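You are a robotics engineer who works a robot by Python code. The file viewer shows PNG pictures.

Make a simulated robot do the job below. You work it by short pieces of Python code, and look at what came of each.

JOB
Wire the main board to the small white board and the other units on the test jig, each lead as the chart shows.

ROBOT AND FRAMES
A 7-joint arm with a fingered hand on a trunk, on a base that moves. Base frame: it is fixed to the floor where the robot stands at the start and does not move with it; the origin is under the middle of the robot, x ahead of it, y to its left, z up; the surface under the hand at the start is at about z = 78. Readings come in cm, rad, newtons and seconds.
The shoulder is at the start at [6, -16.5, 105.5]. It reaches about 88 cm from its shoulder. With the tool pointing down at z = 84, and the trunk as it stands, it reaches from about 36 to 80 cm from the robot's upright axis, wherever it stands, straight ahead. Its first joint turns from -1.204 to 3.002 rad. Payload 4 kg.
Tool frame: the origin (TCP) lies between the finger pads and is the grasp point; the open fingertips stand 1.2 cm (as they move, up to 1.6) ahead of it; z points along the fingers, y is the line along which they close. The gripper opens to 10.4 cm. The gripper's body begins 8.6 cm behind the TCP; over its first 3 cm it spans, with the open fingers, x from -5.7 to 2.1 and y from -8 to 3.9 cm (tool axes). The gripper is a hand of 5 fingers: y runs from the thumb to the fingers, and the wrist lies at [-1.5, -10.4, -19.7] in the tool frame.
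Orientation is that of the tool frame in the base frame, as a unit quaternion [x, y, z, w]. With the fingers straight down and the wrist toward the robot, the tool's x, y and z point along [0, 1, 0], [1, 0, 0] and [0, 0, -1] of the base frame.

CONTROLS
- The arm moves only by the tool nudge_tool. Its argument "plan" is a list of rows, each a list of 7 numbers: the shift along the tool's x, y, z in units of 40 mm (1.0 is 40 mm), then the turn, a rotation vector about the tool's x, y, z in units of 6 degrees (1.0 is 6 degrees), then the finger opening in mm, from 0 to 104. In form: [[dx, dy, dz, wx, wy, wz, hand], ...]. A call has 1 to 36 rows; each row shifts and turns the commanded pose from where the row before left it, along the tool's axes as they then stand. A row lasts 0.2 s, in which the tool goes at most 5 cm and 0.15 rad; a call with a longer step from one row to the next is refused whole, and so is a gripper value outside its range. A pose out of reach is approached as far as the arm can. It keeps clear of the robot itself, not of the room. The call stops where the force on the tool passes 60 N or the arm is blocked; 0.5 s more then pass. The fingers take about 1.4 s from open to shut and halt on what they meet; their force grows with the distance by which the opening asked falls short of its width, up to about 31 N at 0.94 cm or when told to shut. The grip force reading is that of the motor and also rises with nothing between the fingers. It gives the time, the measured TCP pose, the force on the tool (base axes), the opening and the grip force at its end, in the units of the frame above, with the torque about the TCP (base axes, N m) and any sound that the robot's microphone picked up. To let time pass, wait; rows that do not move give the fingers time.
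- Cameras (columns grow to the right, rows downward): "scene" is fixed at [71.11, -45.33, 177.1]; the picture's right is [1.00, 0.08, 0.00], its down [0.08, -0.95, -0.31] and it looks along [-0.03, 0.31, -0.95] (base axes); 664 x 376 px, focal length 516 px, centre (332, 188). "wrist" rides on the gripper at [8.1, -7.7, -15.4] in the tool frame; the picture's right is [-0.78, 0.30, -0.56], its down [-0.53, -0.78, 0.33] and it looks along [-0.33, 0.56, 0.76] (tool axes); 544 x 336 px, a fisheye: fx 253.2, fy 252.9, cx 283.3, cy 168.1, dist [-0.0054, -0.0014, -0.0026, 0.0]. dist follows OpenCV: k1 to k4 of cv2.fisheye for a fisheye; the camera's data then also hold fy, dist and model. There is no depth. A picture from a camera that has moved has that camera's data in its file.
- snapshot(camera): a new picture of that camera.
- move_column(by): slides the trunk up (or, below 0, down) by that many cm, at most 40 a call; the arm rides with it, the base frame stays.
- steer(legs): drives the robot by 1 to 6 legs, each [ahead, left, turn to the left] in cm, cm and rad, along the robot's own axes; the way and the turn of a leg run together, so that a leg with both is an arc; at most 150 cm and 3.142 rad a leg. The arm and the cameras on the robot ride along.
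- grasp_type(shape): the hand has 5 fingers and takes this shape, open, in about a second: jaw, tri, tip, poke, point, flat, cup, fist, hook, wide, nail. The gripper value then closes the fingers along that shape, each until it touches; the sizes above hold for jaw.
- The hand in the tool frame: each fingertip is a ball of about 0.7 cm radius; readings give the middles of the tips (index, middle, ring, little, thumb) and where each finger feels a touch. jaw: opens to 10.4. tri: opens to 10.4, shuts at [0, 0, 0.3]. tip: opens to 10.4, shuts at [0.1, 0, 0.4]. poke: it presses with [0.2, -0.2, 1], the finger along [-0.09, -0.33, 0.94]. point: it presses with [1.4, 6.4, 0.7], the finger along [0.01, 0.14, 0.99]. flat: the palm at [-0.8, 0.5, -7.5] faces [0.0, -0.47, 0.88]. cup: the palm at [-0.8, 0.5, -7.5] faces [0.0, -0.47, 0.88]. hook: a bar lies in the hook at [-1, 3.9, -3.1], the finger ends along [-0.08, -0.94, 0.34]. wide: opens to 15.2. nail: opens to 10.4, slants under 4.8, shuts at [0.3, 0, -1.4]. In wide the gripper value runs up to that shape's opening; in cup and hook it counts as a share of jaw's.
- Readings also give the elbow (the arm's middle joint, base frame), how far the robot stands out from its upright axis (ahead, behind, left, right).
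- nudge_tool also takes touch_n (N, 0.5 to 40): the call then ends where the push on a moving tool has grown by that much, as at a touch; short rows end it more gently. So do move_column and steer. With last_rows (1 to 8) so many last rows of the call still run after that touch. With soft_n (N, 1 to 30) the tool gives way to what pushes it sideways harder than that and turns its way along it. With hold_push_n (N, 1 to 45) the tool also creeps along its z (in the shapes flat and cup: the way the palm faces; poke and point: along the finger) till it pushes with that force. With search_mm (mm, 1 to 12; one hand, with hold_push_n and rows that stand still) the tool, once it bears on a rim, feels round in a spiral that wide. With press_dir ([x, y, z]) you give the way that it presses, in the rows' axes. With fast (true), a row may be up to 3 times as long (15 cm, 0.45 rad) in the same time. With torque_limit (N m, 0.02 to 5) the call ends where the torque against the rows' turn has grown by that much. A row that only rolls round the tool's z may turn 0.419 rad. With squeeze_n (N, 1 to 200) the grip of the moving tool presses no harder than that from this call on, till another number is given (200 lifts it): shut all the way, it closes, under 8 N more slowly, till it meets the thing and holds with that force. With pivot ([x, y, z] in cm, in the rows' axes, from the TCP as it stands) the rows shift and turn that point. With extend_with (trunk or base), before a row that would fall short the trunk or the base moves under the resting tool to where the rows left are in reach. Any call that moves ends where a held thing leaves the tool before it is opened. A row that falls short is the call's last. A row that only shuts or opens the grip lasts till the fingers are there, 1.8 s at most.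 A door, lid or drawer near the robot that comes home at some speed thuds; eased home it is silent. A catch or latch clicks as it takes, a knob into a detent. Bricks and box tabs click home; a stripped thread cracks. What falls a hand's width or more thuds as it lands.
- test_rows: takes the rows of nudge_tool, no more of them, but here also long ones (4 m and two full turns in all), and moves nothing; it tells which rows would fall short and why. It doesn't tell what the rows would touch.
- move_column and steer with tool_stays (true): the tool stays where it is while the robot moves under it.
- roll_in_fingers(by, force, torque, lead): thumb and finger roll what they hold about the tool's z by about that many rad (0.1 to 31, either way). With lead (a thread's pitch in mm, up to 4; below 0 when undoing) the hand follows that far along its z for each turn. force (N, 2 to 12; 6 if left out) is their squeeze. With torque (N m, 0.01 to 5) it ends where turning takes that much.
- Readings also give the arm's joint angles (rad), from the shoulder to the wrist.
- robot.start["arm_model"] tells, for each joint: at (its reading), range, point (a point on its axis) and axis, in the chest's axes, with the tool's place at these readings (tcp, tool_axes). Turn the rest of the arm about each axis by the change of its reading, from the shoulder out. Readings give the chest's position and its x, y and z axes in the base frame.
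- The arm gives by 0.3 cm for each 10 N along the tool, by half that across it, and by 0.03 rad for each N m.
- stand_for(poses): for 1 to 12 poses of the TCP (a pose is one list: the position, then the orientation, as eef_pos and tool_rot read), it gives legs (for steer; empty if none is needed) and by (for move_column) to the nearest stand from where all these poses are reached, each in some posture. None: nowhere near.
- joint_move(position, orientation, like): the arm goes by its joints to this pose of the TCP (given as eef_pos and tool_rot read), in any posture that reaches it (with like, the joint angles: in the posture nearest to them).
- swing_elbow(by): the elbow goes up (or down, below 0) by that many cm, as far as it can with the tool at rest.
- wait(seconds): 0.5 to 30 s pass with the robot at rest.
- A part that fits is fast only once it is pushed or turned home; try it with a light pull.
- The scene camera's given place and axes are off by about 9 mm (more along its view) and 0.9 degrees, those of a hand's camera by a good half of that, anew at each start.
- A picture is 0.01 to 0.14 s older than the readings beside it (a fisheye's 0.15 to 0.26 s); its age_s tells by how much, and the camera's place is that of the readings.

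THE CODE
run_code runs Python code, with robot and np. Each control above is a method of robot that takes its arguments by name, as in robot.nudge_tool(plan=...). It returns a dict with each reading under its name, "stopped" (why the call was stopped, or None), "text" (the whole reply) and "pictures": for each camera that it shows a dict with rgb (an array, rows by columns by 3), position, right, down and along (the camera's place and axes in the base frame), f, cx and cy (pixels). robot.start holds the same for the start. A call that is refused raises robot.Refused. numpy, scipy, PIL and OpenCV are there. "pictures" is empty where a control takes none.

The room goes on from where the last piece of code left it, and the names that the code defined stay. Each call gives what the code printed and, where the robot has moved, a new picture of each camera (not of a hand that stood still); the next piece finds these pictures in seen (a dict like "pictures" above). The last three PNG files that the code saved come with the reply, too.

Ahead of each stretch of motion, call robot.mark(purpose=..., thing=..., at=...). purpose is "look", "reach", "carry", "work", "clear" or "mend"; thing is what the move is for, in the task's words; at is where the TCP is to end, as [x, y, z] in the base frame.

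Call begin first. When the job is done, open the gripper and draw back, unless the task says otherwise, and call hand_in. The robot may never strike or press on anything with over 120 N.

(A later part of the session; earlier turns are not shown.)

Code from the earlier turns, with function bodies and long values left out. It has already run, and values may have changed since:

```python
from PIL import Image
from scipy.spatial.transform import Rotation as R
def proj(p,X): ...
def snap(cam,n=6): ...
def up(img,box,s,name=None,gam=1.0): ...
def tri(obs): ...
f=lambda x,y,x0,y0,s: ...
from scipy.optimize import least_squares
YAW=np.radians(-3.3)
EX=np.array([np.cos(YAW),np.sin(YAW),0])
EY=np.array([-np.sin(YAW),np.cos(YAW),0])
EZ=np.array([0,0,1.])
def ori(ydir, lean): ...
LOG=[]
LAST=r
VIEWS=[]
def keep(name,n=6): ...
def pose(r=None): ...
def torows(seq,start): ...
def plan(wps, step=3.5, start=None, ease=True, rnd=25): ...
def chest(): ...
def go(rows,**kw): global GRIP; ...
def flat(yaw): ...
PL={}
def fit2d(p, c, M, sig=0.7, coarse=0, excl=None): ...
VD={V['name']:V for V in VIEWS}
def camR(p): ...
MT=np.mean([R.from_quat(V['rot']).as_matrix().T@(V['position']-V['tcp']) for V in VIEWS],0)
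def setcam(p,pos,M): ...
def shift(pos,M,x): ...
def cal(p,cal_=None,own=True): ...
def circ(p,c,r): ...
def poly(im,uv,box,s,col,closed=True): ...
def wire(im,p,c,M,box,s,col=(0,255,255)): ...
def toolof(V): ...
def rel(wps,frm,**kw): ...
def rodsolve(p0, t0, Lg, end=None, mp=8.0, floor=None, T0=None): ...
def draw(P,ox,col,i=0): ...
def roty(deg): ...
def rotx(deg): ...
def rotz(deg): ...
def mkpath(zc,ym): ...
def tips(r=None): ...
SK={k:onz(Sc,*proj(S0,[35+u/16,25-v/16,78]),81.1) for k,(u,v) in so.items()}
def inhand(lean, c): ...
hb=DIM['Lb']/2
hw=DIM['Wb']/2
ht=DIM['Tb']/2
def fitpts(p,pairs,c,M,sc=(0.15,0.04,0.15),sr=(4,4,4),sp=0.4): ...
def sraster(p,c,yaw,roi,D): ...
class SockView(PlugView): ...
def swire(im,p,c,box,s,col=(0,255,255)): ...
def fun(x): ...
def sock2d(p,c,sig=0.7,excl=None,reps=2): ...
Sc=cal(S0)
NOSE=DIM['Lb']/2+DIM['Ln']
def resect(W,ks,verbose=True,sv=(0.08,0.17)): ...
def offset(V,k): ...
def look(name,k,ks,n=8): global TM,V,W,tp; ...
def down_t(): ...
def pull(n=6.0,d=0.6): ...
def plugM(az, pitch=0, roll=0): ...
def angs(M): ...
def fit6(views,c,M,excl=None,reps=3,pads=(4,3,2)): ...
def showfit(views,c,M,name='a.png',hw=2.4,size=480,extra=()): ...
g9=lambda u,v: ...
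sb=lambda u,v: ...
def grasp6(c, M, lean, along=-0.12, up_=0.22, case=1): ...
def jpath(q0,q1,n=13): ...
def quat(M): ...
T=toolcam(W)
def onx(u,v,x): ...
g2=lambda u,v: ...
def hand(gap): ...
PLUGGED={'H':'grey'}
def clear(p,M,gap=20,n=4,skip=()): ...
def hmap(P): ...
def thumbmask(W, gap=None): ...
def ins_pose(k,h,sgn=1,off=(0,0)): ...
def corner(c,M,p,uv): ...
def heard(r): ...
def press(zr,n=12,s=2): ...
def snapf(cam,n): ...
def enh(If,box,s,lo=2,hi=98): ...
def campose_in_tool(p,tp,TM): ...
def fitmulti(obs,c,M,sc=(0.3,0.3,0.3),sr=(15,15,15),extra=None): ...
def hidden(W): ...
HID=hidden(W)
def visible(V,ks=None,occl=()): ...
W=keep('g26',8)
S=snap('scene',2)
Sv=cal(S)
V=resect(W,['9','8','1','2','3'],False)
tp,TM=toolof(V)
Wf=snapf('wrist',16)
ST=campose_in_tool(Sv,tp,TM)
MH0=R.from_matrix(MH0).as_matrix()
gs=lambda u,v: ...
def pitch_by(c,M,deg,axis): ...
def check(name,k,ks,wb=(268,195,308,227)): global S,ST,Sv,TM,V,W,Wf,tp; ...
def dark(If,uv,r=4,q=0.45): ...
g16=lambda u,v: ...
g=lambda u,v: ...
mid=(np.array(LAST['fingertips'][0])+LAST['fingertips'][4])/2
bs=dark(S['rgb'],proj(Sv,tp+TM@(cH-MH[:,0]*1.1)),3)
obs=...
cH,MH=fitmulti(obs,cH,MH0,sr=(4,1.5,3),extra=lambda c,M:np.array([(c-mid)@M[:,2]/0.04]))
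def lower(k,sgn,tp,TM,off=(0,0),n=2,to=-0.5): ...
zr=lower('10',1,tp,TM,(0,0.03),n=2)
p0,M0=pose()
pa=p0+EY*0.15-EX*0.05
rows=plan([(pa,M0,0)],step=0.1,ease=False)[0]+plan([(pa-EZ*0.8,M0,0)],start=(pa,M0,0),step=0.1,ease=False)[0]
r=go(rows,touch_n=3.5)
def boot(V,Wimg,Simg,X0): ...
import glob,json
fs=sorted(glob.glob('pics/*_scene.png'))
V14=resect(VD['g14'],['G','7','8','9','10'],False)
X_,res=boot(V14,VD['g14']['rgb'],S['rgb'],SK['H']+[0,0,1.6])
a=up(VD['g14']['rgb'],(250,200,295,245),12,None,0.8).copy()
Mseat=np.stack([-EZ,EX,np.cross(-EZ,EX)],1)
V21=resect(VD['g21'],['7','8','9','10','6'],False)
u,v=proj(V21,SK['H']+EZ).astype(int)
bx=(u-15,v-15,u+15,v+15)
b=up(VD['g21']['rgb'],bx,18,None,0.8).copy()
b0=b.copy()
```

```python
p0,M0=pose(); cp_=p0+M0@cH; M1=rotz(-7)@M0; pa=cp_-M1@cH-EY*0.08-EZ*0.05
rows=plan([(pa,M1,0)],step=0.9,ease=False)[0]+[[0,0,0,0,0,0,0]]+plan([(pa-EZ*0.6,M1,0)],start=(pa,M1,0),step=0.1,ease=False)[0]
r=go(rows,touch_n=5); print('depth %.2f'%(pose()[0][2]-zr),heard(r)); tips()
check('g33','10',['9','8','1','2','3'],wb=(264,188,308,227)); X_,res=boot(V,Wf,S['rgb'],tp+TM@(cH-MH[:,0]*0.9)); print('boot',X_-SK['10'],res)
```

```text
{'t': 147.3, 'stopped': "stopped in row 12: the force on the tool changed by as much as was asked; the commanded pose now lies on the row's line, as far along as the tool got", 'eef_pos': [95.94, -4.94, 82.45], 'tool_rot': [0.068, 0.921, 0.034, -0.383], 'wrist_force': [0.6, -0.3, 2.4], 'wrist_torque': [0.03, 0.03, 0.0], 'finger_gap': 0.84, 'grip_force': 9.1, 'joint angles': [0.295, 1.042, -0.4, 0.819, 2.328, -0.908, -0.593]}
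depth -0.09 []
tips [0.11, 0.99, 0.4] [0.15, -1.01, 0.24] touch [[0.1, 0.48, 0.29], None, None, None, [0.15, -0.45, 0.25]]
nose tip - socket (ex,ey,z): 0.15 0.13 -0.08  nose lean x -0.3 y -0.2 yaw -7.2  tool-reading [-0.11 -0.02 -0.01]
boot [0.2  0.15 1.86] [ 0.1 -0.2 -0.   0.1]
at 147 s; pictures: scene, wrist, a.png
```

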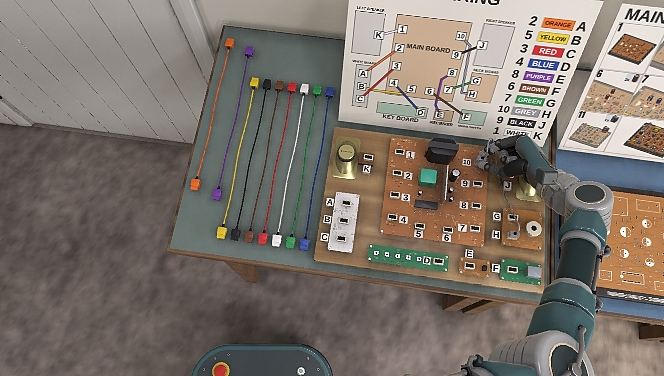

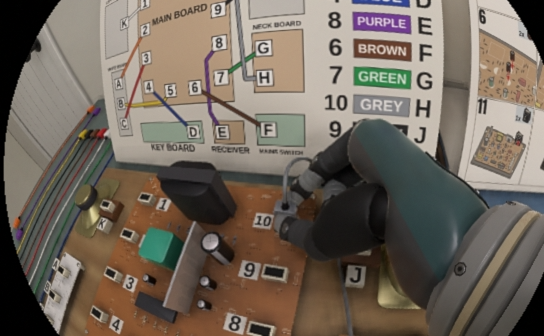

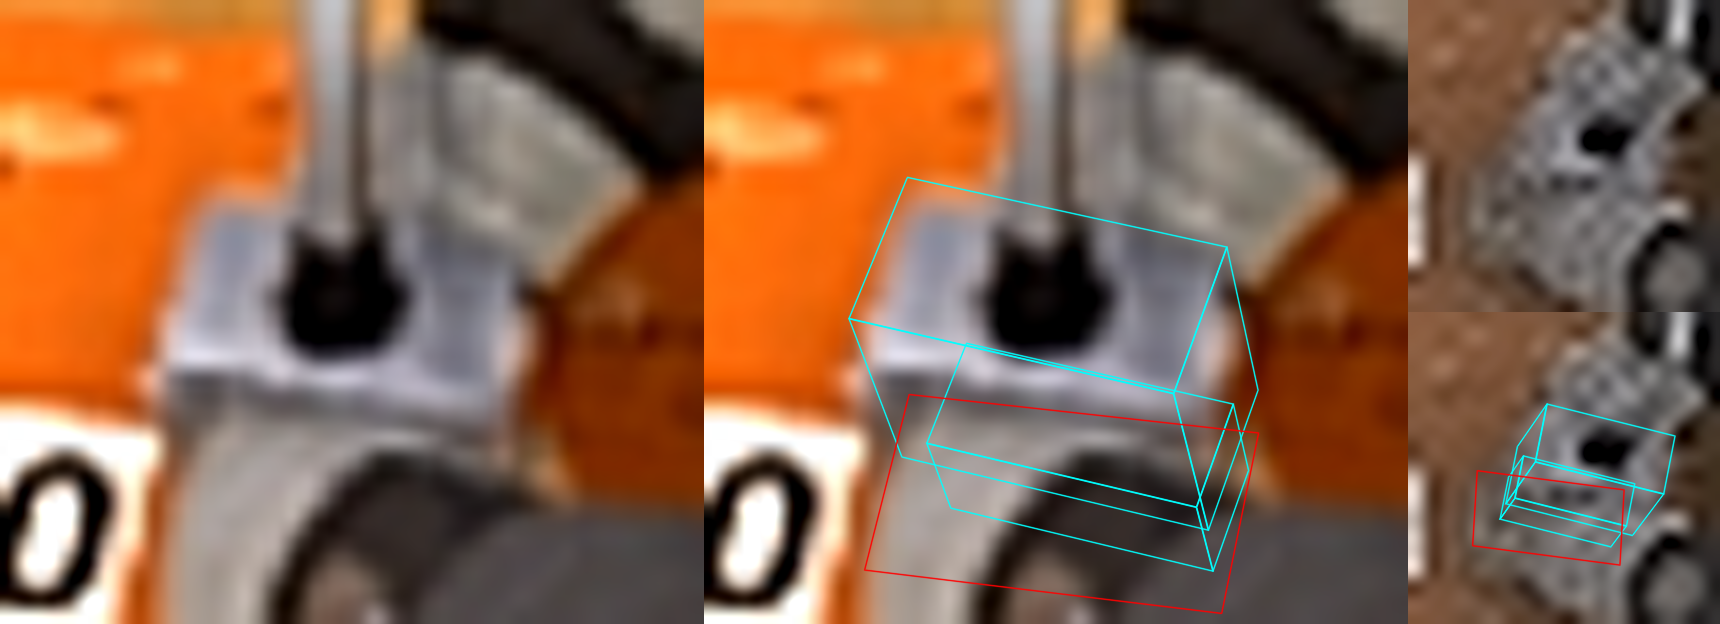

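```python
p0,M0=pose(); pa=p0-EX*0.2-EY*0.04-EZ*0.1
rows=plan([(pa,M0,0)],step=0.12,ease=False)[0]+plan([(pa-EZ*0.8-EX*0.1,M0,0)],start=(pa,M0,0),step=0.1,ease=False)[0]
r=go(rows,touch_n=9); print('depth %.2f'%(pose()[0][2]-zr),heard(r)); tips()
check('g34','10',['9','8','1','2','3'],wb=(264,188,308,227)); X_,res=boot(V,Wf,S['rgb'],tp+TM@(cH-MH[:,0]*0.9)); print('boot',X_-SK['10'],res)
```

```text
{'t': 150.5, 'stopped': "stopped in row 12: the force on the tool changed by as much as was asked; the commanded pose now lies on the row's line, as far along as the tool got", 'eef_pos': [95.87, -5.02, 82.23], 'tool_rot': [0.068, 0.921, 0.034, -0.383], 'wrist_force': [1.8, 0.2, 3.6], 'wrist_torque': [-0.03, -0.01, -0.02], 'finger_gap': 0.83, 'grip_force': 9.7, 'joint angles': [0.293, 1.037, -0.394, 0.817, 2.321, -0.908, -0.593]}
depth -0.31 []
tips [0.11, 0.99, 0.4] [0.17, -0.91, 0.18] touch [[0.18, 0.46, 0.29], None, None, None, [0.08, -0.42, 0.34]]
nose tip - socket (ex,ey,z): 0.08 0.16 -0.26  nose lean x -0.3 y -0.1 yaw -7.2  tool-reading [-0.11  0.09  0.04]
boot [0.19 0.2  1.83] [ 0.  -0.1 -0.   0. ]
at 150 s; pictures: scene, wrist, a.png
```

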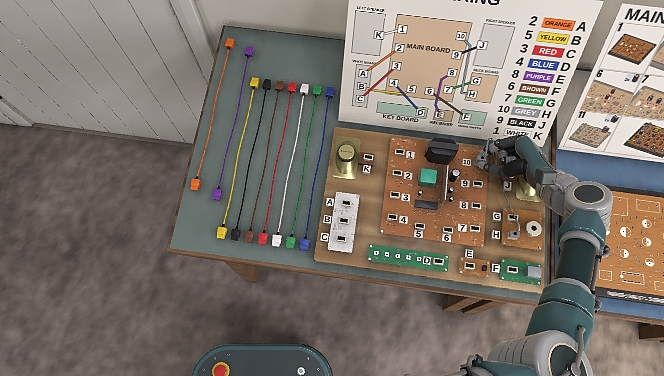

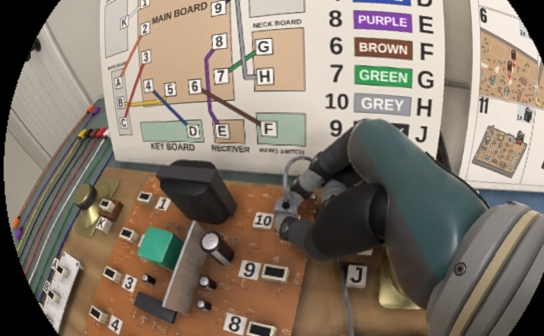

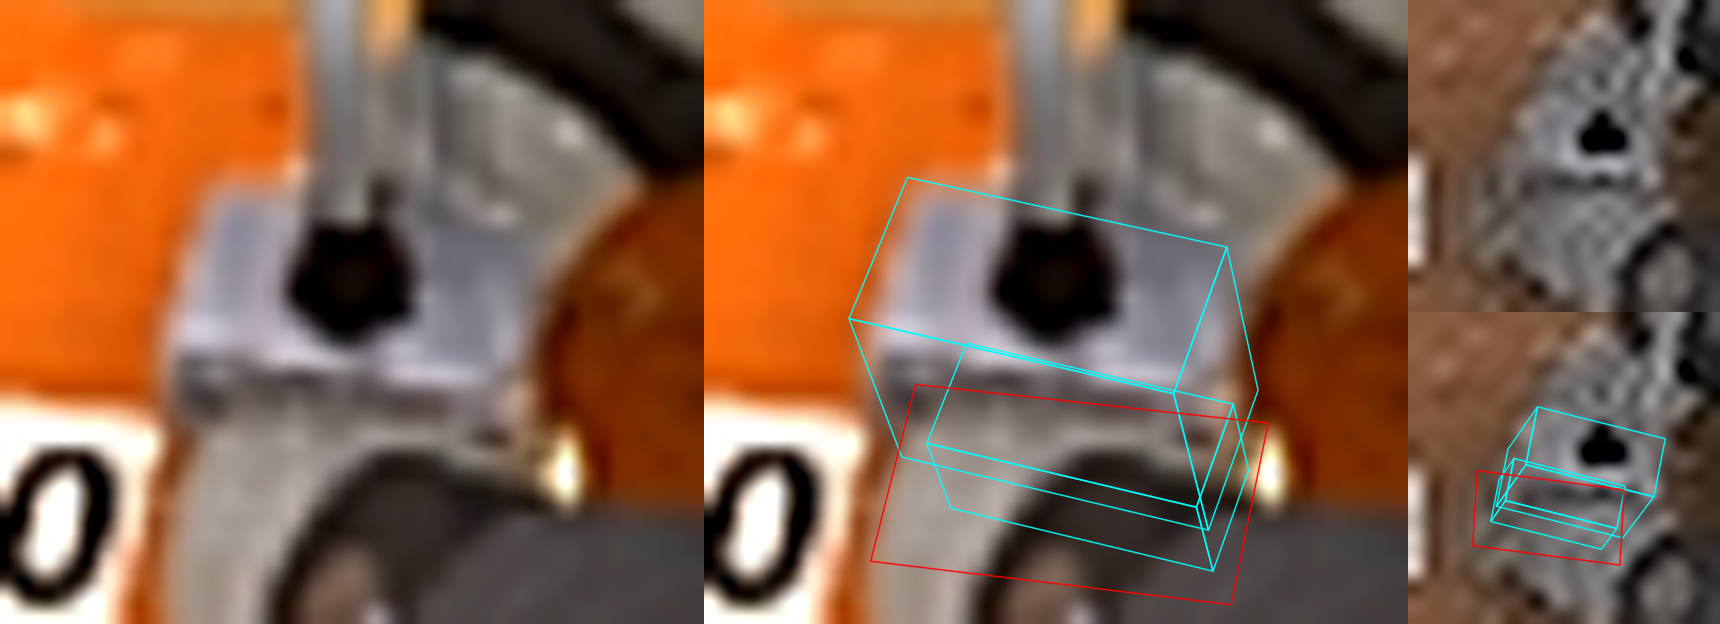

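```python
wb=(264,188,308,227); tl=[]
for d in (0.1,0.4,0.7):
    a=enh(Wf,wb,12); cc=SK['10']+EZ*(NOSE-d); poly(a,proj(V,np.array([cc+EZ*hb+EX*i*hw+EY*j*ht for i,j in((-1,-1),(1,-1),(1,1),(-1,1))])),np.array(wb),12,(0,255,0)); tl.append(a)
t2=[]
for k,d in (('10',0.1),('10',0.7),('H',0.7)):
    u,v=proj(Sv,SK[k]+EZ*1.2).astype(int); bx=(u-11,v-9,u+11,v+9); b=up(S['rgb'],bx,24,None,0.9).copy(); cc=SK[k]+EZ*(NOSE-d)
    poly(b,proj(Sv,np.array([cc+EZ*hb+EX*i*hw+EY*j*ht for i,j in((-1,-1),(1,-1),(1,1),(-1,1))])),np.array(bx),24,(0,255,0)); swire(b,Sv,SK[k],bx,24,(255,0,0)); t2.append(b)
Image.fromarray(np.vstack([np.hstack(tl),np.hstack(t2)])).save('a.png')
```

```text
at 150 s; pictures: a.png
```

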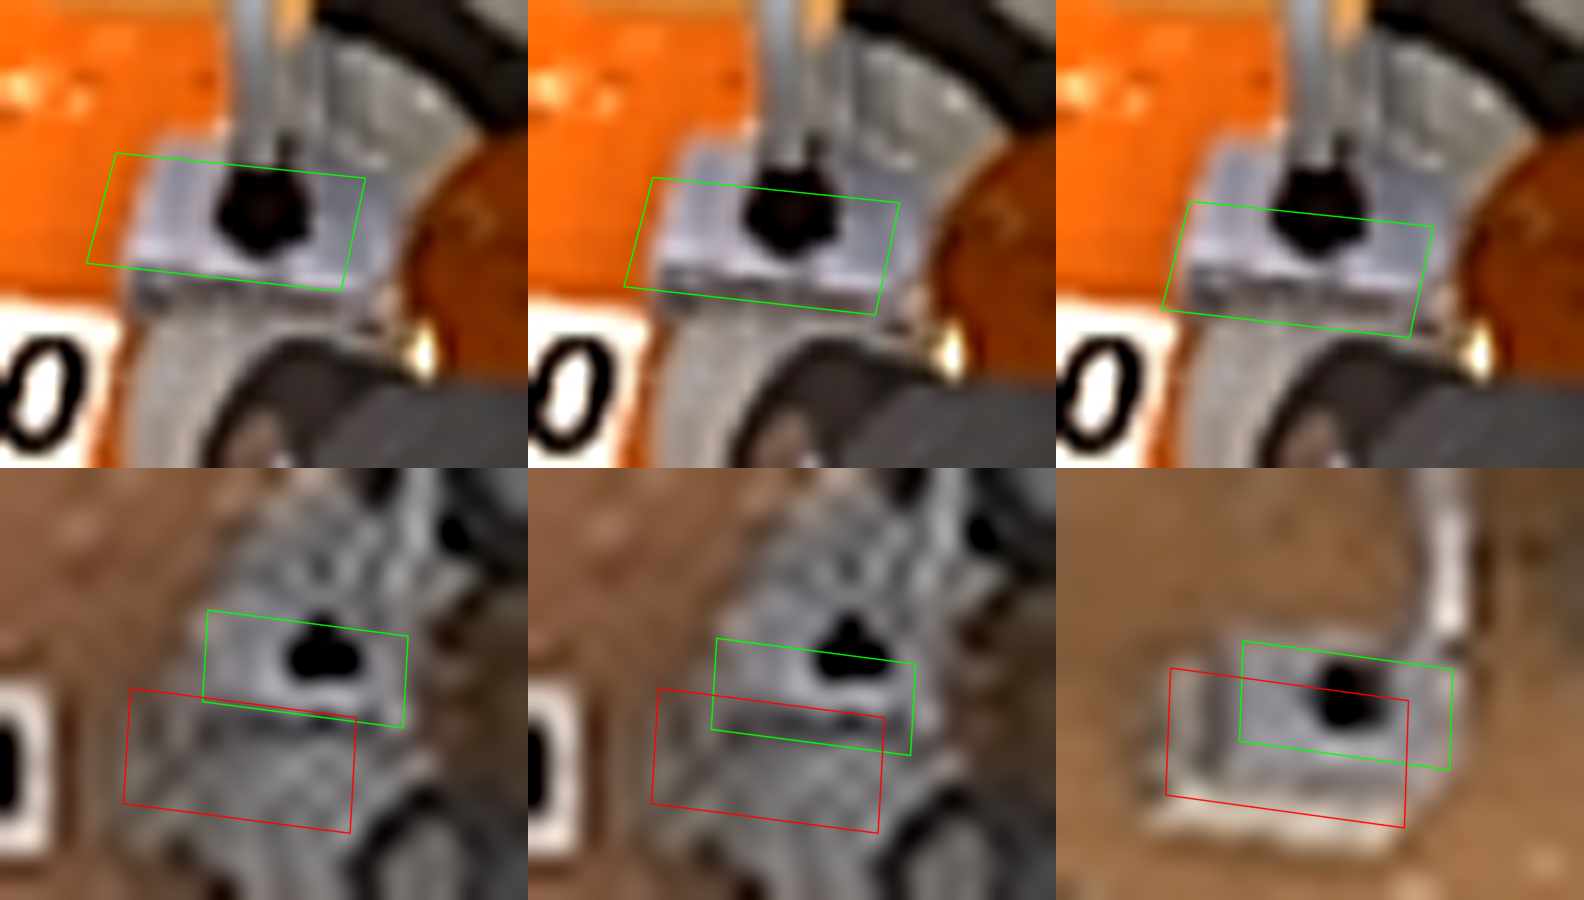

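```python
p0,M0=pose(); piv=SK['10']+(p0-tp)-EZ*0.2; Rr=roty(-7)@rotx(3); M1=Rr@M0; pa=piv+Rr@(p0+EX*0.1-piv)+EZ*0.05; print(pa-p0)
rows=plan([(pa,M1,0)],step=0.9,ease=False)[0]+[[0,0,0,0,0,0,0]]+plan([(pa-EZ*0.9-EX*0.15,M1,0)],start=(pa,M1,0),step=0.1,ease=False)[0]
r=go(rows,touch_n=9); print('depth %.2f'%(pose()[0][2]-zr),heard(r)); tips()
def check(name,k,ks,wb=(264,188,308,227),ds=(0.1,0.7)):
    global W,S,Sv,V,tp,TM,Wf,ST
    W=keep(name,5); VD[name]=W; S=snap('scene',2); Sv=cal(S); V=resect(W,ks,False); tp,TM=offset(V,k); Wf=snapf('wrist',12); ST=campose_in_tool(Sv,tp,TM)
    s=13; a1=enh(Wf,wb,s); a2=a1.copy(); H_=a1.shape[0]
    u,v=proj(Sv,SK[k]+EZ*1.2).astype(int); bx=(u-10,v-10,u+10,v+10); b=up(S['rgb'],bx,H_/20,None,0.9).copy()
    for d,col in zip(ds,((0,255,0),(255,0,0))):
        Q=np.array([SK[k]+EZ*(NOSE-d+hb)+EX*i*hw+EY*j*ht for i,j in((-1,-1),(1,-1),(1,1),(-1,1))]); poly(a2,proj(V,Q),np.array(wb),s,col); poly(b,proj(Sv,Q),np.array(bx),H_/20,col)
    Image.fromarray(np.hstack([a1,a2,b[:H_]])).save('a.png')
check('g35','10',['9','8','1','2','3']); X_,res=boot(V,Wf,S['rgb'],tp+TM@(cH-MH[:,0]*0.9)); print('boot',X_-SK['10'],res)
```

```text
[-0.07 -0.07  0.1 ]
{'t': 154.5, 'stopped': "stopped in row 16: the force on the tool changed by as much as was asked; the commanded pose now lies on the row's line, as far along as the tool got", 'eef_pos': [95.59, -4.93, 82.13], 'tool_rot': [0.054, 0.942, 0.064, -0.324], 'wrist_force': [1.4, -1.0, 3.0], 'wrist_torque': [-0.03, 0.01, 0.0], 'finger_gap': 0.84, 'grip_force': 9.2, 'joint angles': [0.178, 1.08, -0.349, 0.983, 2.295, -0.742, -0.62]}
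depth -0.41 []
tips [0.11, 0.99, 0.4] [0.17, -0.91, 0.18] touch [[0.08, 0.63, 0.29], None, None, None, [0.12, -0.38, 0.34]]
nose tip - socket (ex,ey,z): -0.04 0.17 -0.44  nose lean x 6.9 y 3.4 yaw -7.3  tool-reading [-0.14 -0.07 -0.03]
boot [-0.35  0.2   1.69] [-0.  0.  0. -0.]
at 154 s; pictures: scene, wrist, a.png
```

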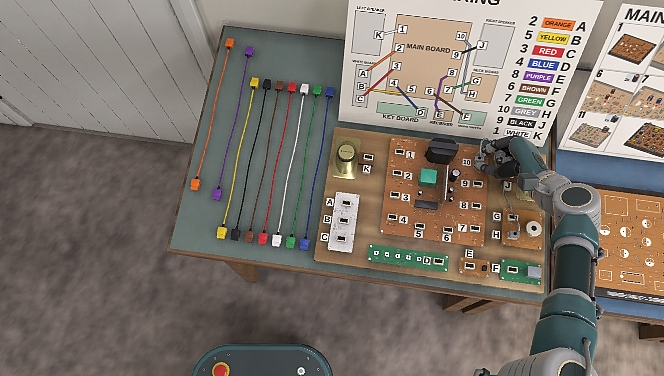

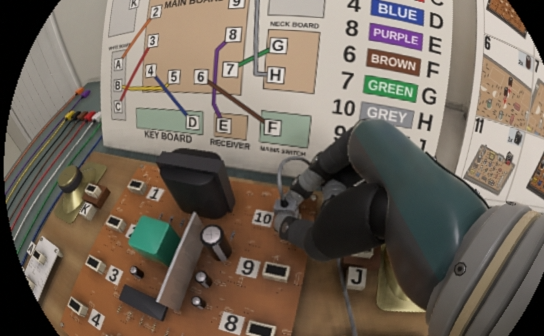

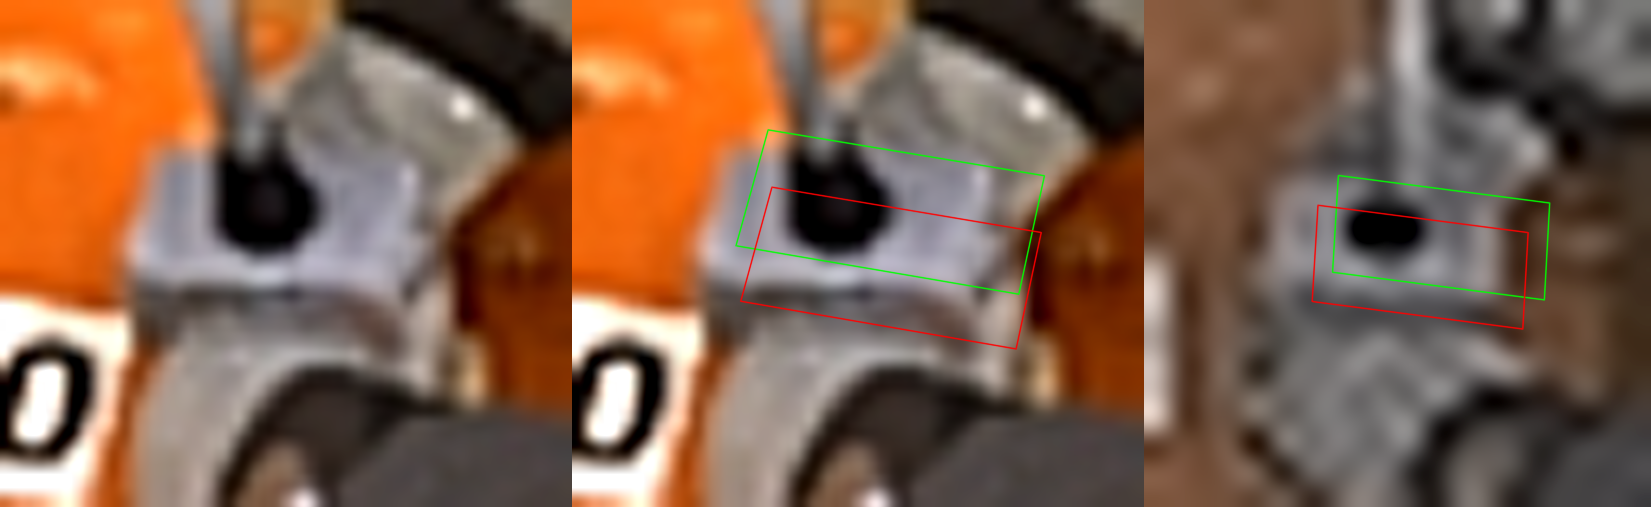

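```python
def rock(piv,angs_,grip=0):
    # rows that turn the tool about a fixed point; angs_: (about ex, about ey, about z) in degrees
    p0,M0=pose(); seq=[]
    for a in angs_:
        Rr=rotx(a[0])@roty(a[1])@rotz(a[2]); seq.append((piv+Rr@(p0-piv),Rr@M0,grip))
    return torows(seq,(p0,M0))
p0,M0=pose(); piv=SK['10']+(p0-tp)-EZ*0.3
r=go(rock(piv,[(0,3,0),(0,6,0),(0,8,0),(0,8,0)]),squeeze_n=13); tips()
check('g36','10',['9','8','1','2','3'])
```

```text
{'t': 155.3, 'stopped': None, 'eef_pos': [95.53, -5.12, 82.2], 'tool_rot': [0.054, 0.918, 0.059, -0.389], 'wrist_force': [0.7, 0.0, 1.1], 'wrist_torque': [0.0, 0.0, -0.02], 'finger_gap': 0.74, 'grip_force': 12.7, 'joint angles': [0.253, 1.009, -0.323, 0.812, 2.344, -0.916, -0.668]}
tips [0.11, 0.99, 0.4] [-0.02, -0.84, 0.19] touch [[0.08, 0.59, 0.29], None, None, None, [0.02, -0.36, 0.39]]
nose tip - socket (ex,ey,z): -0.17 0.13 -0.63  nose lean x -0.5 y 3.2 yaw -6.7  tool-reading [-0.02  0.09 -0.31]
at 155 s; pictures: scene, wrist, a.png
```

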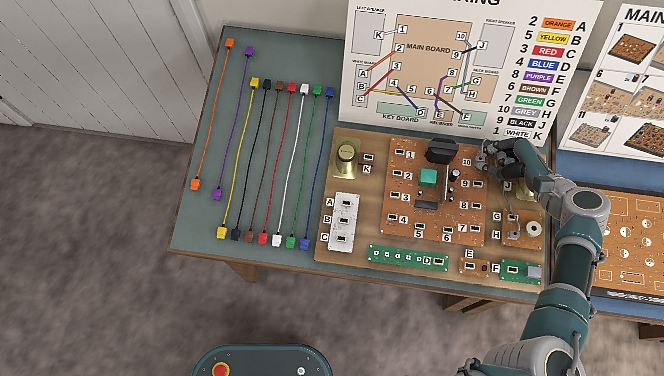

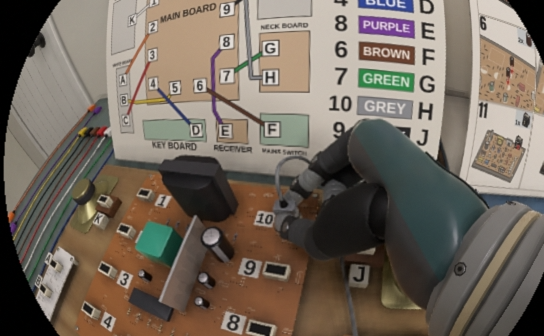

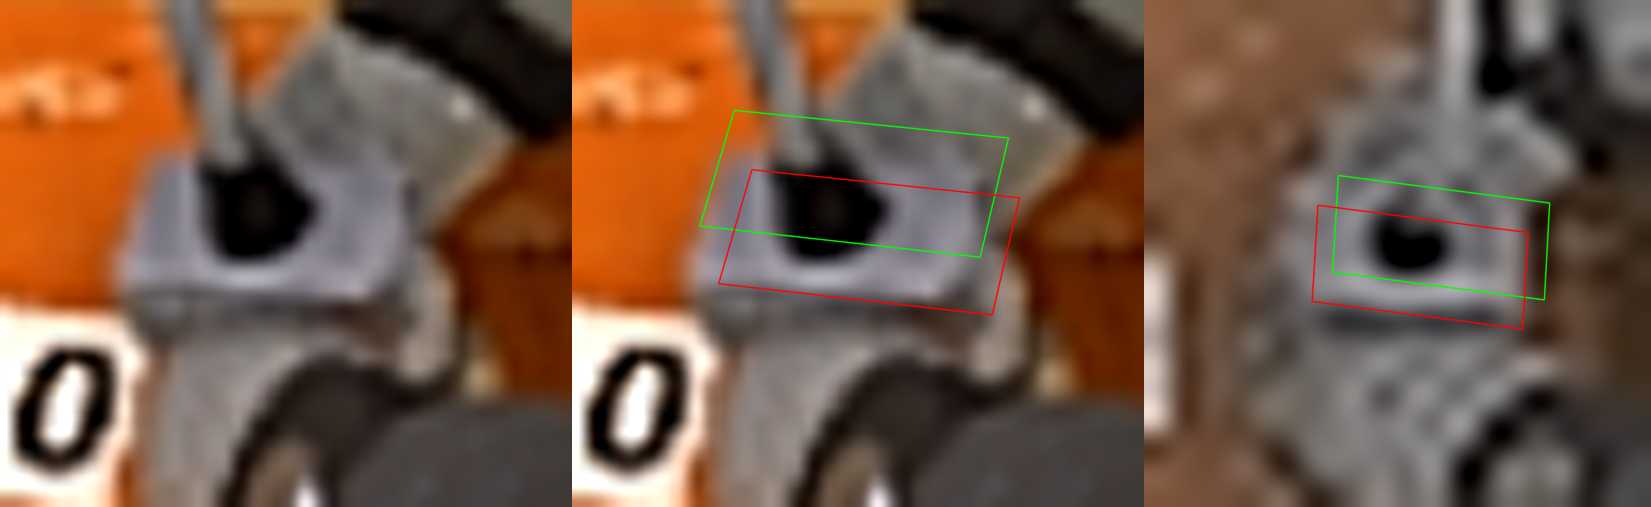

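```python
p0,M0=pose(); d=M0.T@(EX*0.04)/4
r=go([[*d,0,0,0,0]]*2+[[0,0,0,0,0,0,0]]*8,hold_push_n=13,press_dir=down_t()); print('depth %.2f'%(pose()[0][2]-zr),heard(r)); tips()
check('g37','10',['9','8','1','2','3'])
```

```text
{'t': 157.5, 'stopped': None, 'eef_pos': [95.74, -5.05, 81.6], 'tool_rot': [0.054, 0.917, 0.062, -0.391], 'wrist_force': [0.2, -1.0, 13.5], 'wrist_torque': [0.01, 0.08, 0.04], 'finger_gap': 0.79, 'grip_force': 12.7, 'joint angles': [0.284, 0.981, -0.321, 0.75, 2.339, -0.946, -0.702]}
depth -0.94 ['heard: snap']
tips [0.23, 0.96, 0.33] [0.2, -0.97, 0.2] touch [[0.22, 0.6, 0.24], None, None, None, [0.14, -0.45, 0.25]]
nose tip - socket (ex,ey,z): 0.01 0.11 -0.93  nose lean x -1.2 y 3.4 yaw -6.9  tool-reading [-0.04 -0.02 -0.01]
at 158 s; pictures: scene, wrist, a.png
```

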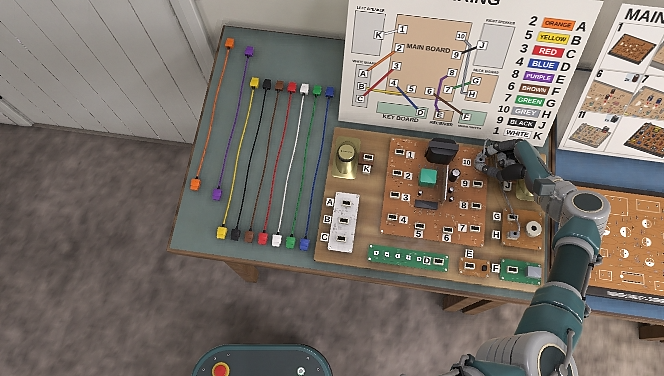

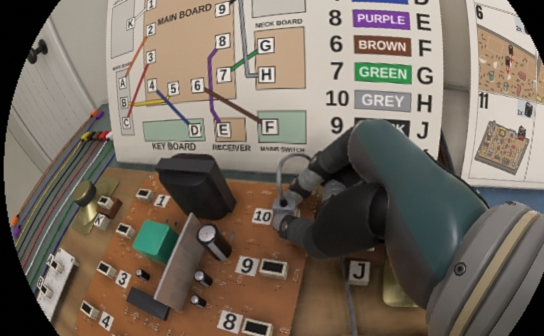

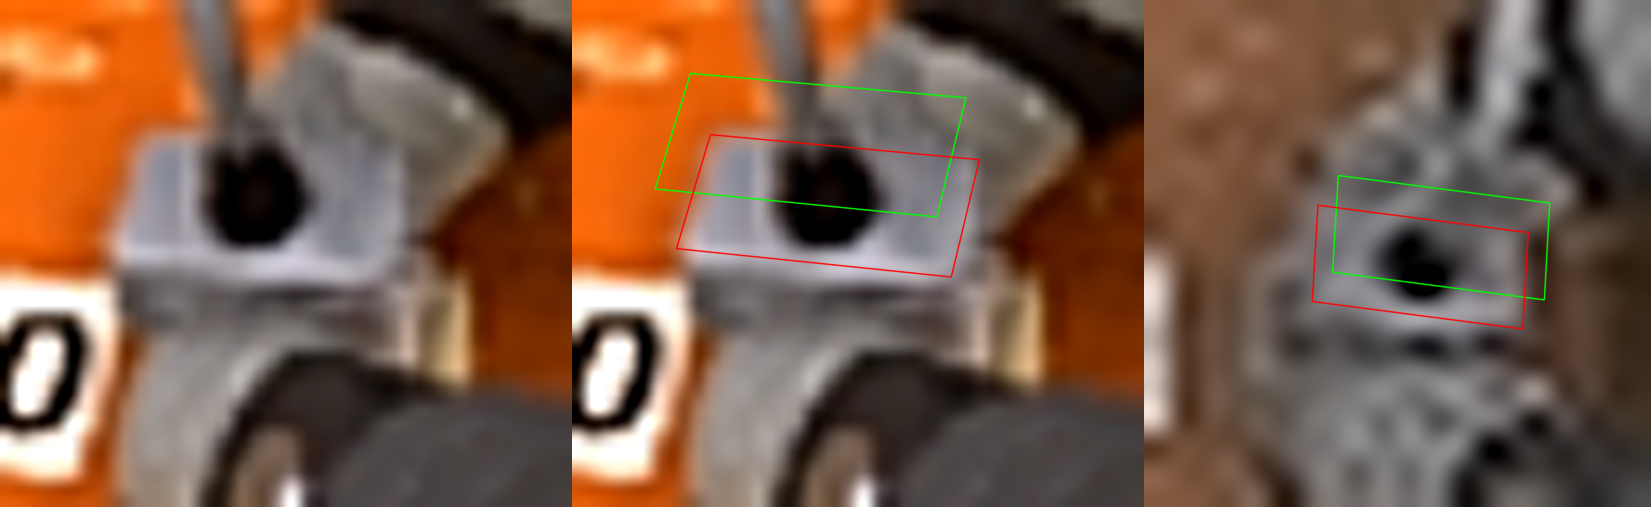

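```python
def pull(d=0.95,n=17):
    p0,M0=pose(); h=-M0[:,2]*[1,1,0]; h/=np.linalg.norm(h)
    r=go(plan([(p0+EZ*d+h*0.2,M0,0)],step=0.2,ease=False)[0]+[[0,0,0,0,0,0,0]]*2,touch_n=n); print('rose',round(pose()[0][2]-p0[2],2),heard(r)); return r
r=pull()
if r['wrist_force'][2]<-2:
    PLUGGED['10']='grey'
    robot.mark(purpose='clear',thing='grey plug in socket 10',at=[101,-6,90])
    p0,M0=pose(); pa=p0-EZ*0.2
    rows=torows([(pa,M0,0)],(p0,M0))+[[0,0,0,0,0,0,20]]+plan([(pa-M0[:,2]*4,M0,22),(pa-M0[:,2]*7+[0,-3,4],M0,22)],start=(pa,M0,20),step=1.6,rnd=15)[0]
    r=go(rows,touch_n=8)
    S=snap('scene',2); W=keep('g38',5); a=up(S['rgb'],(440,110,570,260),6); b=up(W['rgb'],(180,111,405,336),4,None,0.8); Image.fromarray(np.hstack([a,b])).save('a.png')
```

```text
{'t': 159.1, 'stopped': None, 'eef_pos': [95.66, -5.12, 81.8], 'tool_rot': [0.056, 0.917, 0.058, -0.391], 'wrist_force': [-0.2, 1.1, -1.1], 'wrist_torque': [-0.01, 0.01, -0.02], 'finger_gap': 0.75, 'grip_force': 13.1, 'joint angles': [0.262, 0.997, -0.314, 0.785, 2.337, -0.934, -0.677]}
rose 0.2 []
at 159 s; pictures: scene, wrist
```

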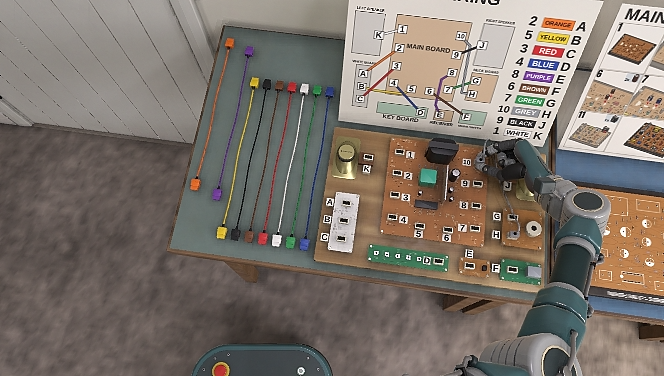

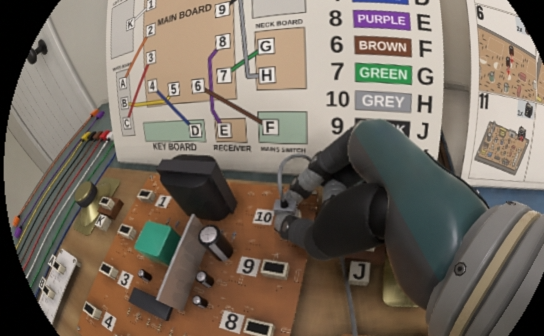

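```python
p0,M0=pose(); r=go(plan([(p0+EZ*0.27,M0,0)],step=0.15,ease=False)[0]+[[0,0,0,0,0,0,0]]*2); print(heard(r))
if r['wrist_force'][2]<-2.5:
    PLUGGED['10']='grey'
    robot.mark(purpose='clear',thing='grey plug in socket 10',at=[101,-8,91])
    p0,M0=pose(); pa=p0-EZ*0.25
    rows=torows([(pa,M0,0)],(p0,M0))+[[0,0,0,0,0,0,20]]+plan([(pa-M0[:,2]*4,M0,22),(pa-M0[:,2]*7+[0,-3,4],M0,22)],start=(pa,M0,20),step=1.6,rnd=15)[0]
    r=go(rows,touch_n=9)
    S=snap('scene',2); W=keep('g38',5); a=up(S['rgb'],(440,110,570,260),6); b=up(W['rgb'],(180,111,405,336),4,None,0.8); Image.fromarray(np.hstack([a,b])).save('a.png')
```

```text
{'t': 160.2, 'stopped': None, 'eef_pos': [95.7, -5.23, 81.93], 'tool_rot': [0.055, 0.917, 0.057, -0.39], 'wrist_force': [-0.5, 0.3, -5.5], 'wrist_torque': [-0.02, 0.02, 0.01], 'finger_gap': 0.73, 'grip_force': 13.0, 'joint angles': [0.253, 1.004, -0.311, 0.803, 2.335, -0.927, -0.667]}
[]
{'t': 166.3, 'stopped': None, 'eef_pos': [100.6, -9.31, 90.68], 'tool_rot': [0.056, 0.917, 0.058, -0.391], 'wrist_force': [1.0, 0.3, -0.4], 'wrist_torque': [0.05, -0.01, 0.02], 'finger_gap': 2.19, 'grip_force': 0.0, 'joint angles': [-0.045, 1.232, -0.099, 0.991, 2.477, -0.967, -0.586]}
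at 166 s; pictures: scene, wrist, a.png
```

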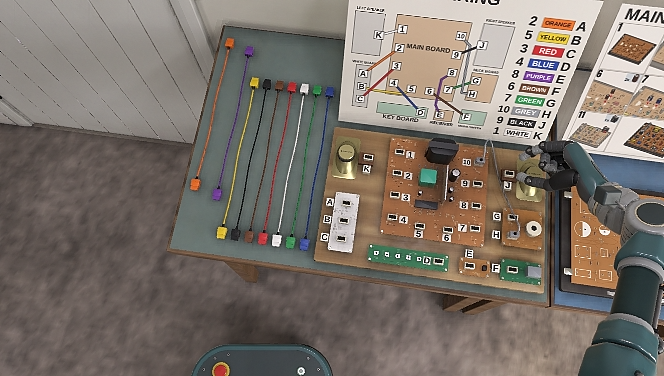

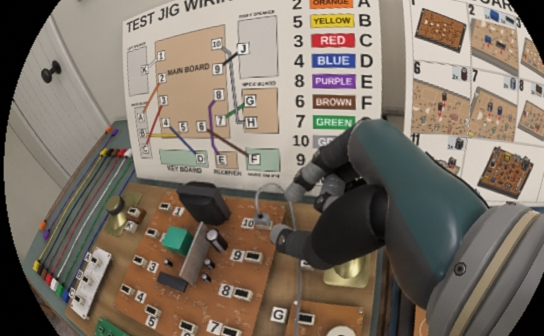

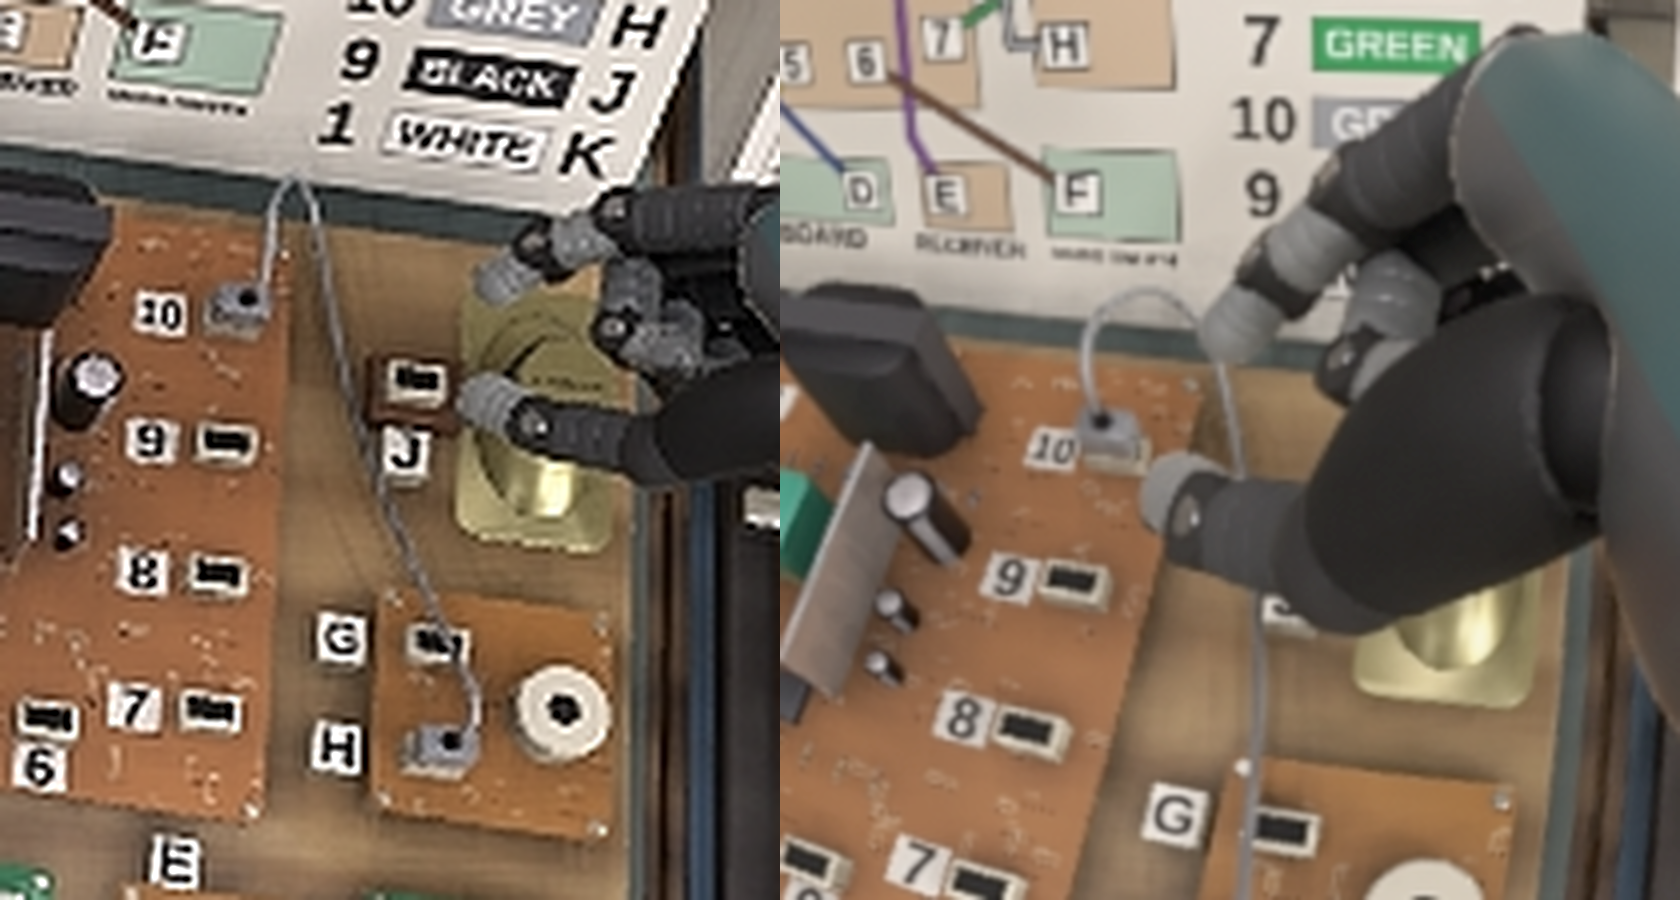

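```python
np.set_printoptions(precision=2,suppress=True,linewidth=160)
def show(r):
    global LAST
    LAST=r; LOG.append({k:v for k,v in r.items() if k!='pictures'})
    print('t',r['t'],'p',r['eef_pos'],'F',r['wrist_force'],'grip',r['grip_force'],'q',[round(v,2) for v in r['joint angles']],heard(r) or '',('STOP '+r['stopped'][:60]) if r['stopped'] else '')
def test(rows):
    t=robot.test_rows(plan=rows[:36])['text'].split('\n')[0]; ok='every row' in t
    if not ok: print('TEST',len(rows),t[:330])
    return ok
def minclear(seq,gap=20,skip=()):
    return min((clear(P,N,gap,1,skip)[0]+(i,) for i,(P,N,g_) in enumerate(seq)))
TIPC=np.array([0.03,-0.03,0.40])
def hover(k,lean=50,h=2.2,back=1.9):
    return grasp6(PL[k]['c'],flat(PL[k]['yaw']),lean,along=-0.15-back,up_=0.2+h)
for k in PL: PL[k]['yaw']=(np.pi/2 if k.endswith('_f') else -np.pi/2)+YAW
p,M=hover('black_f'); robot.mark(purpose='reach',thing='black lead, far plug',at=[51.4,9.3,79.1])
rows,seq=plan([((88,-12,98),ori(EY,-15),22),((62,-5,94),ori(rotz(60)@EY,25),22),(p+[0,-0.5,2],M,22),(p,M,22)],step=4,rnd=30); print(len(rows),minclear(seq))
if test(rows):
    r=go(rows+[[0,0,0,0,0,0,22]])
    W=keep('k1',8); VD['k1']=W; V=cal(W); box=(195,165,315,320); a=up(W['rgb'],box,5,None,0.65).copy()
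    for k in ('yellow_f','black_f','brown_f','red_f','purple_f','orange_f'): wire(a,V,PL[k]['c'],flat(PL[k]['yaw']),box,5)
    Image.fromarray(a).save('a.png')
```

```text
22 (2.5, 'table', 'thb', 21)
t 171.9 p [51.22, 7.61, 80.97] F [-0.3, 0.2, -0.9] grip 0.1 q [0.73, 0.52, -1.08, 1.29, 0.83, -0.35, -1.04]
at 172 s; pictures: scene, wrist, a.png
```

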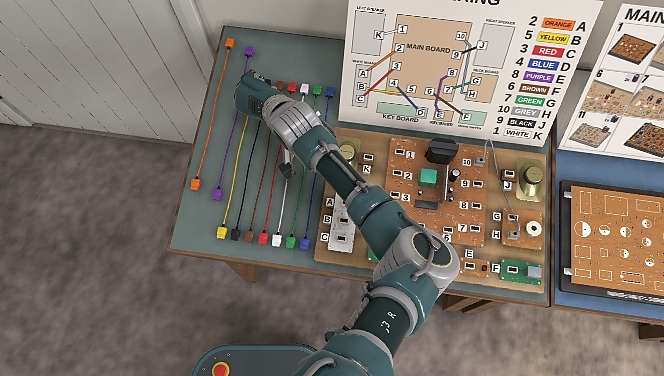

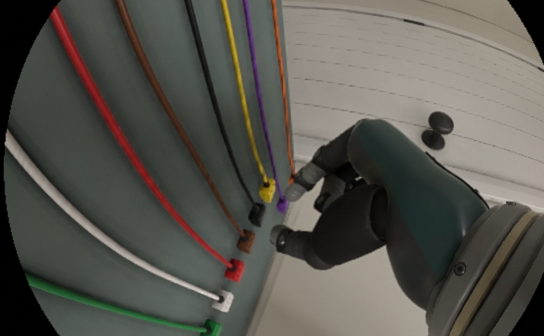

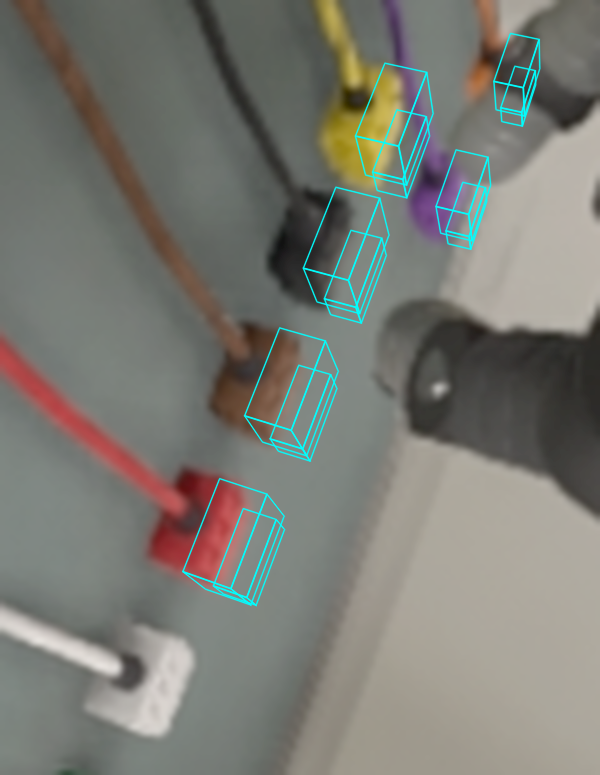

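```python
print(LAST['pictures']['wrist']['position'],W['position'],[np.round(np.linalg.norm(v['position']-(v['tcp']+R.from_quat(v['rot']).as_matrix()@MT)),2) for v in VIEWS[-14:]])
MODE='cam'; V=cal(W); print(toolof(V)[0],p)
def resect_pl(W,ks,verbose=True,sv=(0.08,0.17)):
    V=cal(W,own=False); P=[];U=[];s=''; ex=HID
    for k in ks:
        uv=proj(V,PL[k]['c']); m,e,_,_=fit2d(V,PL[k]['c'],flat(PL[k]['yaw']),0.7,coarse=1,excl=ex); P.append(PL[k]['c']); U.append(m); s+=' %s(%.1f,%.1f|%.0f)'%(k,*(m-uv),e)
    P=np.array(P);U=np.array(U); cam=lambda x:setcam(V,*shift(V['position'],camR(V),x))
    sol=least_squares(lambda x:np.r_[((proj(cam(x),P)-U)/0.4).ravel(),x/np.repeat(sv,3)],np.zeros(6),loss='soft_l1',f_scale=1.5)
    if verbose: print('resect',s,'\n  x',sol.x,'res',np.round(np.linalg.norm(proj(cam(sol.x),P)-U,axis=1),1))
    return cam(sol.x)
V=resect_pl(W,['yellow_f','black_f','brown_f','red_f','white_f']); tp,TM=toolof(V); print(tp)
a=up(W['rgb'],box,4,None,0.65).copy()
for k in ('yellow_f','black_f','brown_f','red_f','white_f'): wire(a,V,PL[k]['c'],flat(PL[k]['yaw']),box,4)
Image.fromarray(a).save('a.png')
```

```text
Traceback (most recent call last):
  File "code90", line 2, in <module>
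    print(LAST['pictures']['wrist']['position'],W['position'],[np.round(np.linalg.norm(v['position']-(v['tcp']+R.from_quat(v['rot']).as_matrix()@MT)),2) for v in VIEWS[-14:]])
          ~~~~~~~~~~~~~~~~^^^^^^^^^
KeyError: 'wrist'
at 172 s; pictures: none, as the robot has not moved
```

```python
print([float(np.round(np.linalg.norm(v['position']-(v['tcp']+R.from_quat(v['rot']).as_matrix()@MT)),2)) for v in VIEWS[-14:]])
MODE='cam'; V=cal(W); print(toolof(V)[0],p)
def resect_pl(W,ks,verbose=True,sv=(0.08,0.17)):
    V=cal(W,own=False); P=[];U=[];s=''; ex=HID
    for k in ks:
        uv=proj(V,PL[k]['c']); m,e,_,_=fit2d(V,PL[k]['c'],flat(PL[k]['yaw']),0.7,coarse=1,excl=ex); P.append(PL[k]['c']); U.append(m); s+=' %s(%.1f,%.1f|%.0f)'%(k,*(m-uv),e)
    P=np.array(P);U=np.array(U); cam=lambda x:setcam(V,*shift(V['position'],camR(V),x))
    sol=least_squares(lambda x:np.r_[((proj(cam(x),P)-U)/0.4).ravel(),x/np.repeat(sv,3)],np.zeros(6),loss='soft_l1',f_scale=1.5)
    if verbose: print('resect',s,'\n  x',sol.x,'res',np.round(np.linalg.norm(proj(cam(sol.x),P)-U,axis=1),1))
    return cam(sol.x)
V=resect_pl(W,['yellow_f','black_f','brown_f','red_f','white_f']); tp,TM=toolof(V); print(tp)
a=up(W['rgb'],box,4,None,0.65).copy()
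for k in ('yellow_f','black_f','brown_f','red_f','white_f'): wire(a,V,PL[k]['c'],flat(PL[k]['yaw']),box,4)
Image.fromarray(a).save('a.png')
```

```text
[0.12, 0.16, 0.18, 0.17, 0.05, 0.12, 0.3, 0.14, 0.19, 0.14, 0.18, 0.1, 0.22, 0.17]
[51.09  7.54 80.91] [51.04  7.51 81.25]
resect  yellow_f(-2.1,1.1|16) black_f(3.4,9.7|5) brown_f(0.2,4.0|10) red_f(-2.8,-1.7|12) white_f(-1.5,-3.2|14) 
  x [ 0.1  -0.07 -0.2   0.12  0.03 -0.2 ] res [ 0.9 10.   3.8  2.4  2.9]
[51.06  7.33 81.05]
at 172 s; pictures: a.png
```

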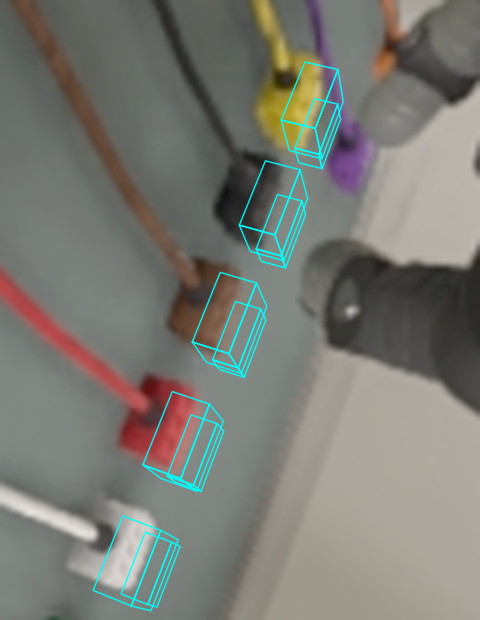

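```python
r=robot.wait(seconds=0.6); show(r); MODE='tcp'
W=keep('k1',8); VD['k1']=W
V=resect_pl(W,['yellow_f','black_f','brown_f','red_f','white_f']); tp,TM=toolof(V); print(tp)
a=up(W['rgb'],box,4,None,0.65).copy()
for k in ('yellow_f','black_f','brown_f','red_f','white_f'): wire(a,V,PL[k]['c'],flat(PL[k]['yaw']),box,4)
Image.fromarray(a).save('a.png')
```

```text
t 172.5 p [51.22, 7.57, 81.0] F [0.1, 0.2, -0.4] grip 0.0 q [0.73, 0.53, -1.08, 1.3, 0.83, -0.35, -1.04]  
resect  yellow_f(-0.0,-0.2|10) black_f(-1.0,-0.7|7) brown_f(-0.9,-1.2|7) red_f(-0.4,-1.1|9) white_f(-0.2,-0.8|13) 
  x [ 0.03  0.03 -0.05 -0.05  0.05 -0.01] res [0.6 0.5 0.6 0.2 0.3]
[51.28  7.55 81.06]
at 172 s; pictures: scene, wrist, a.png
```

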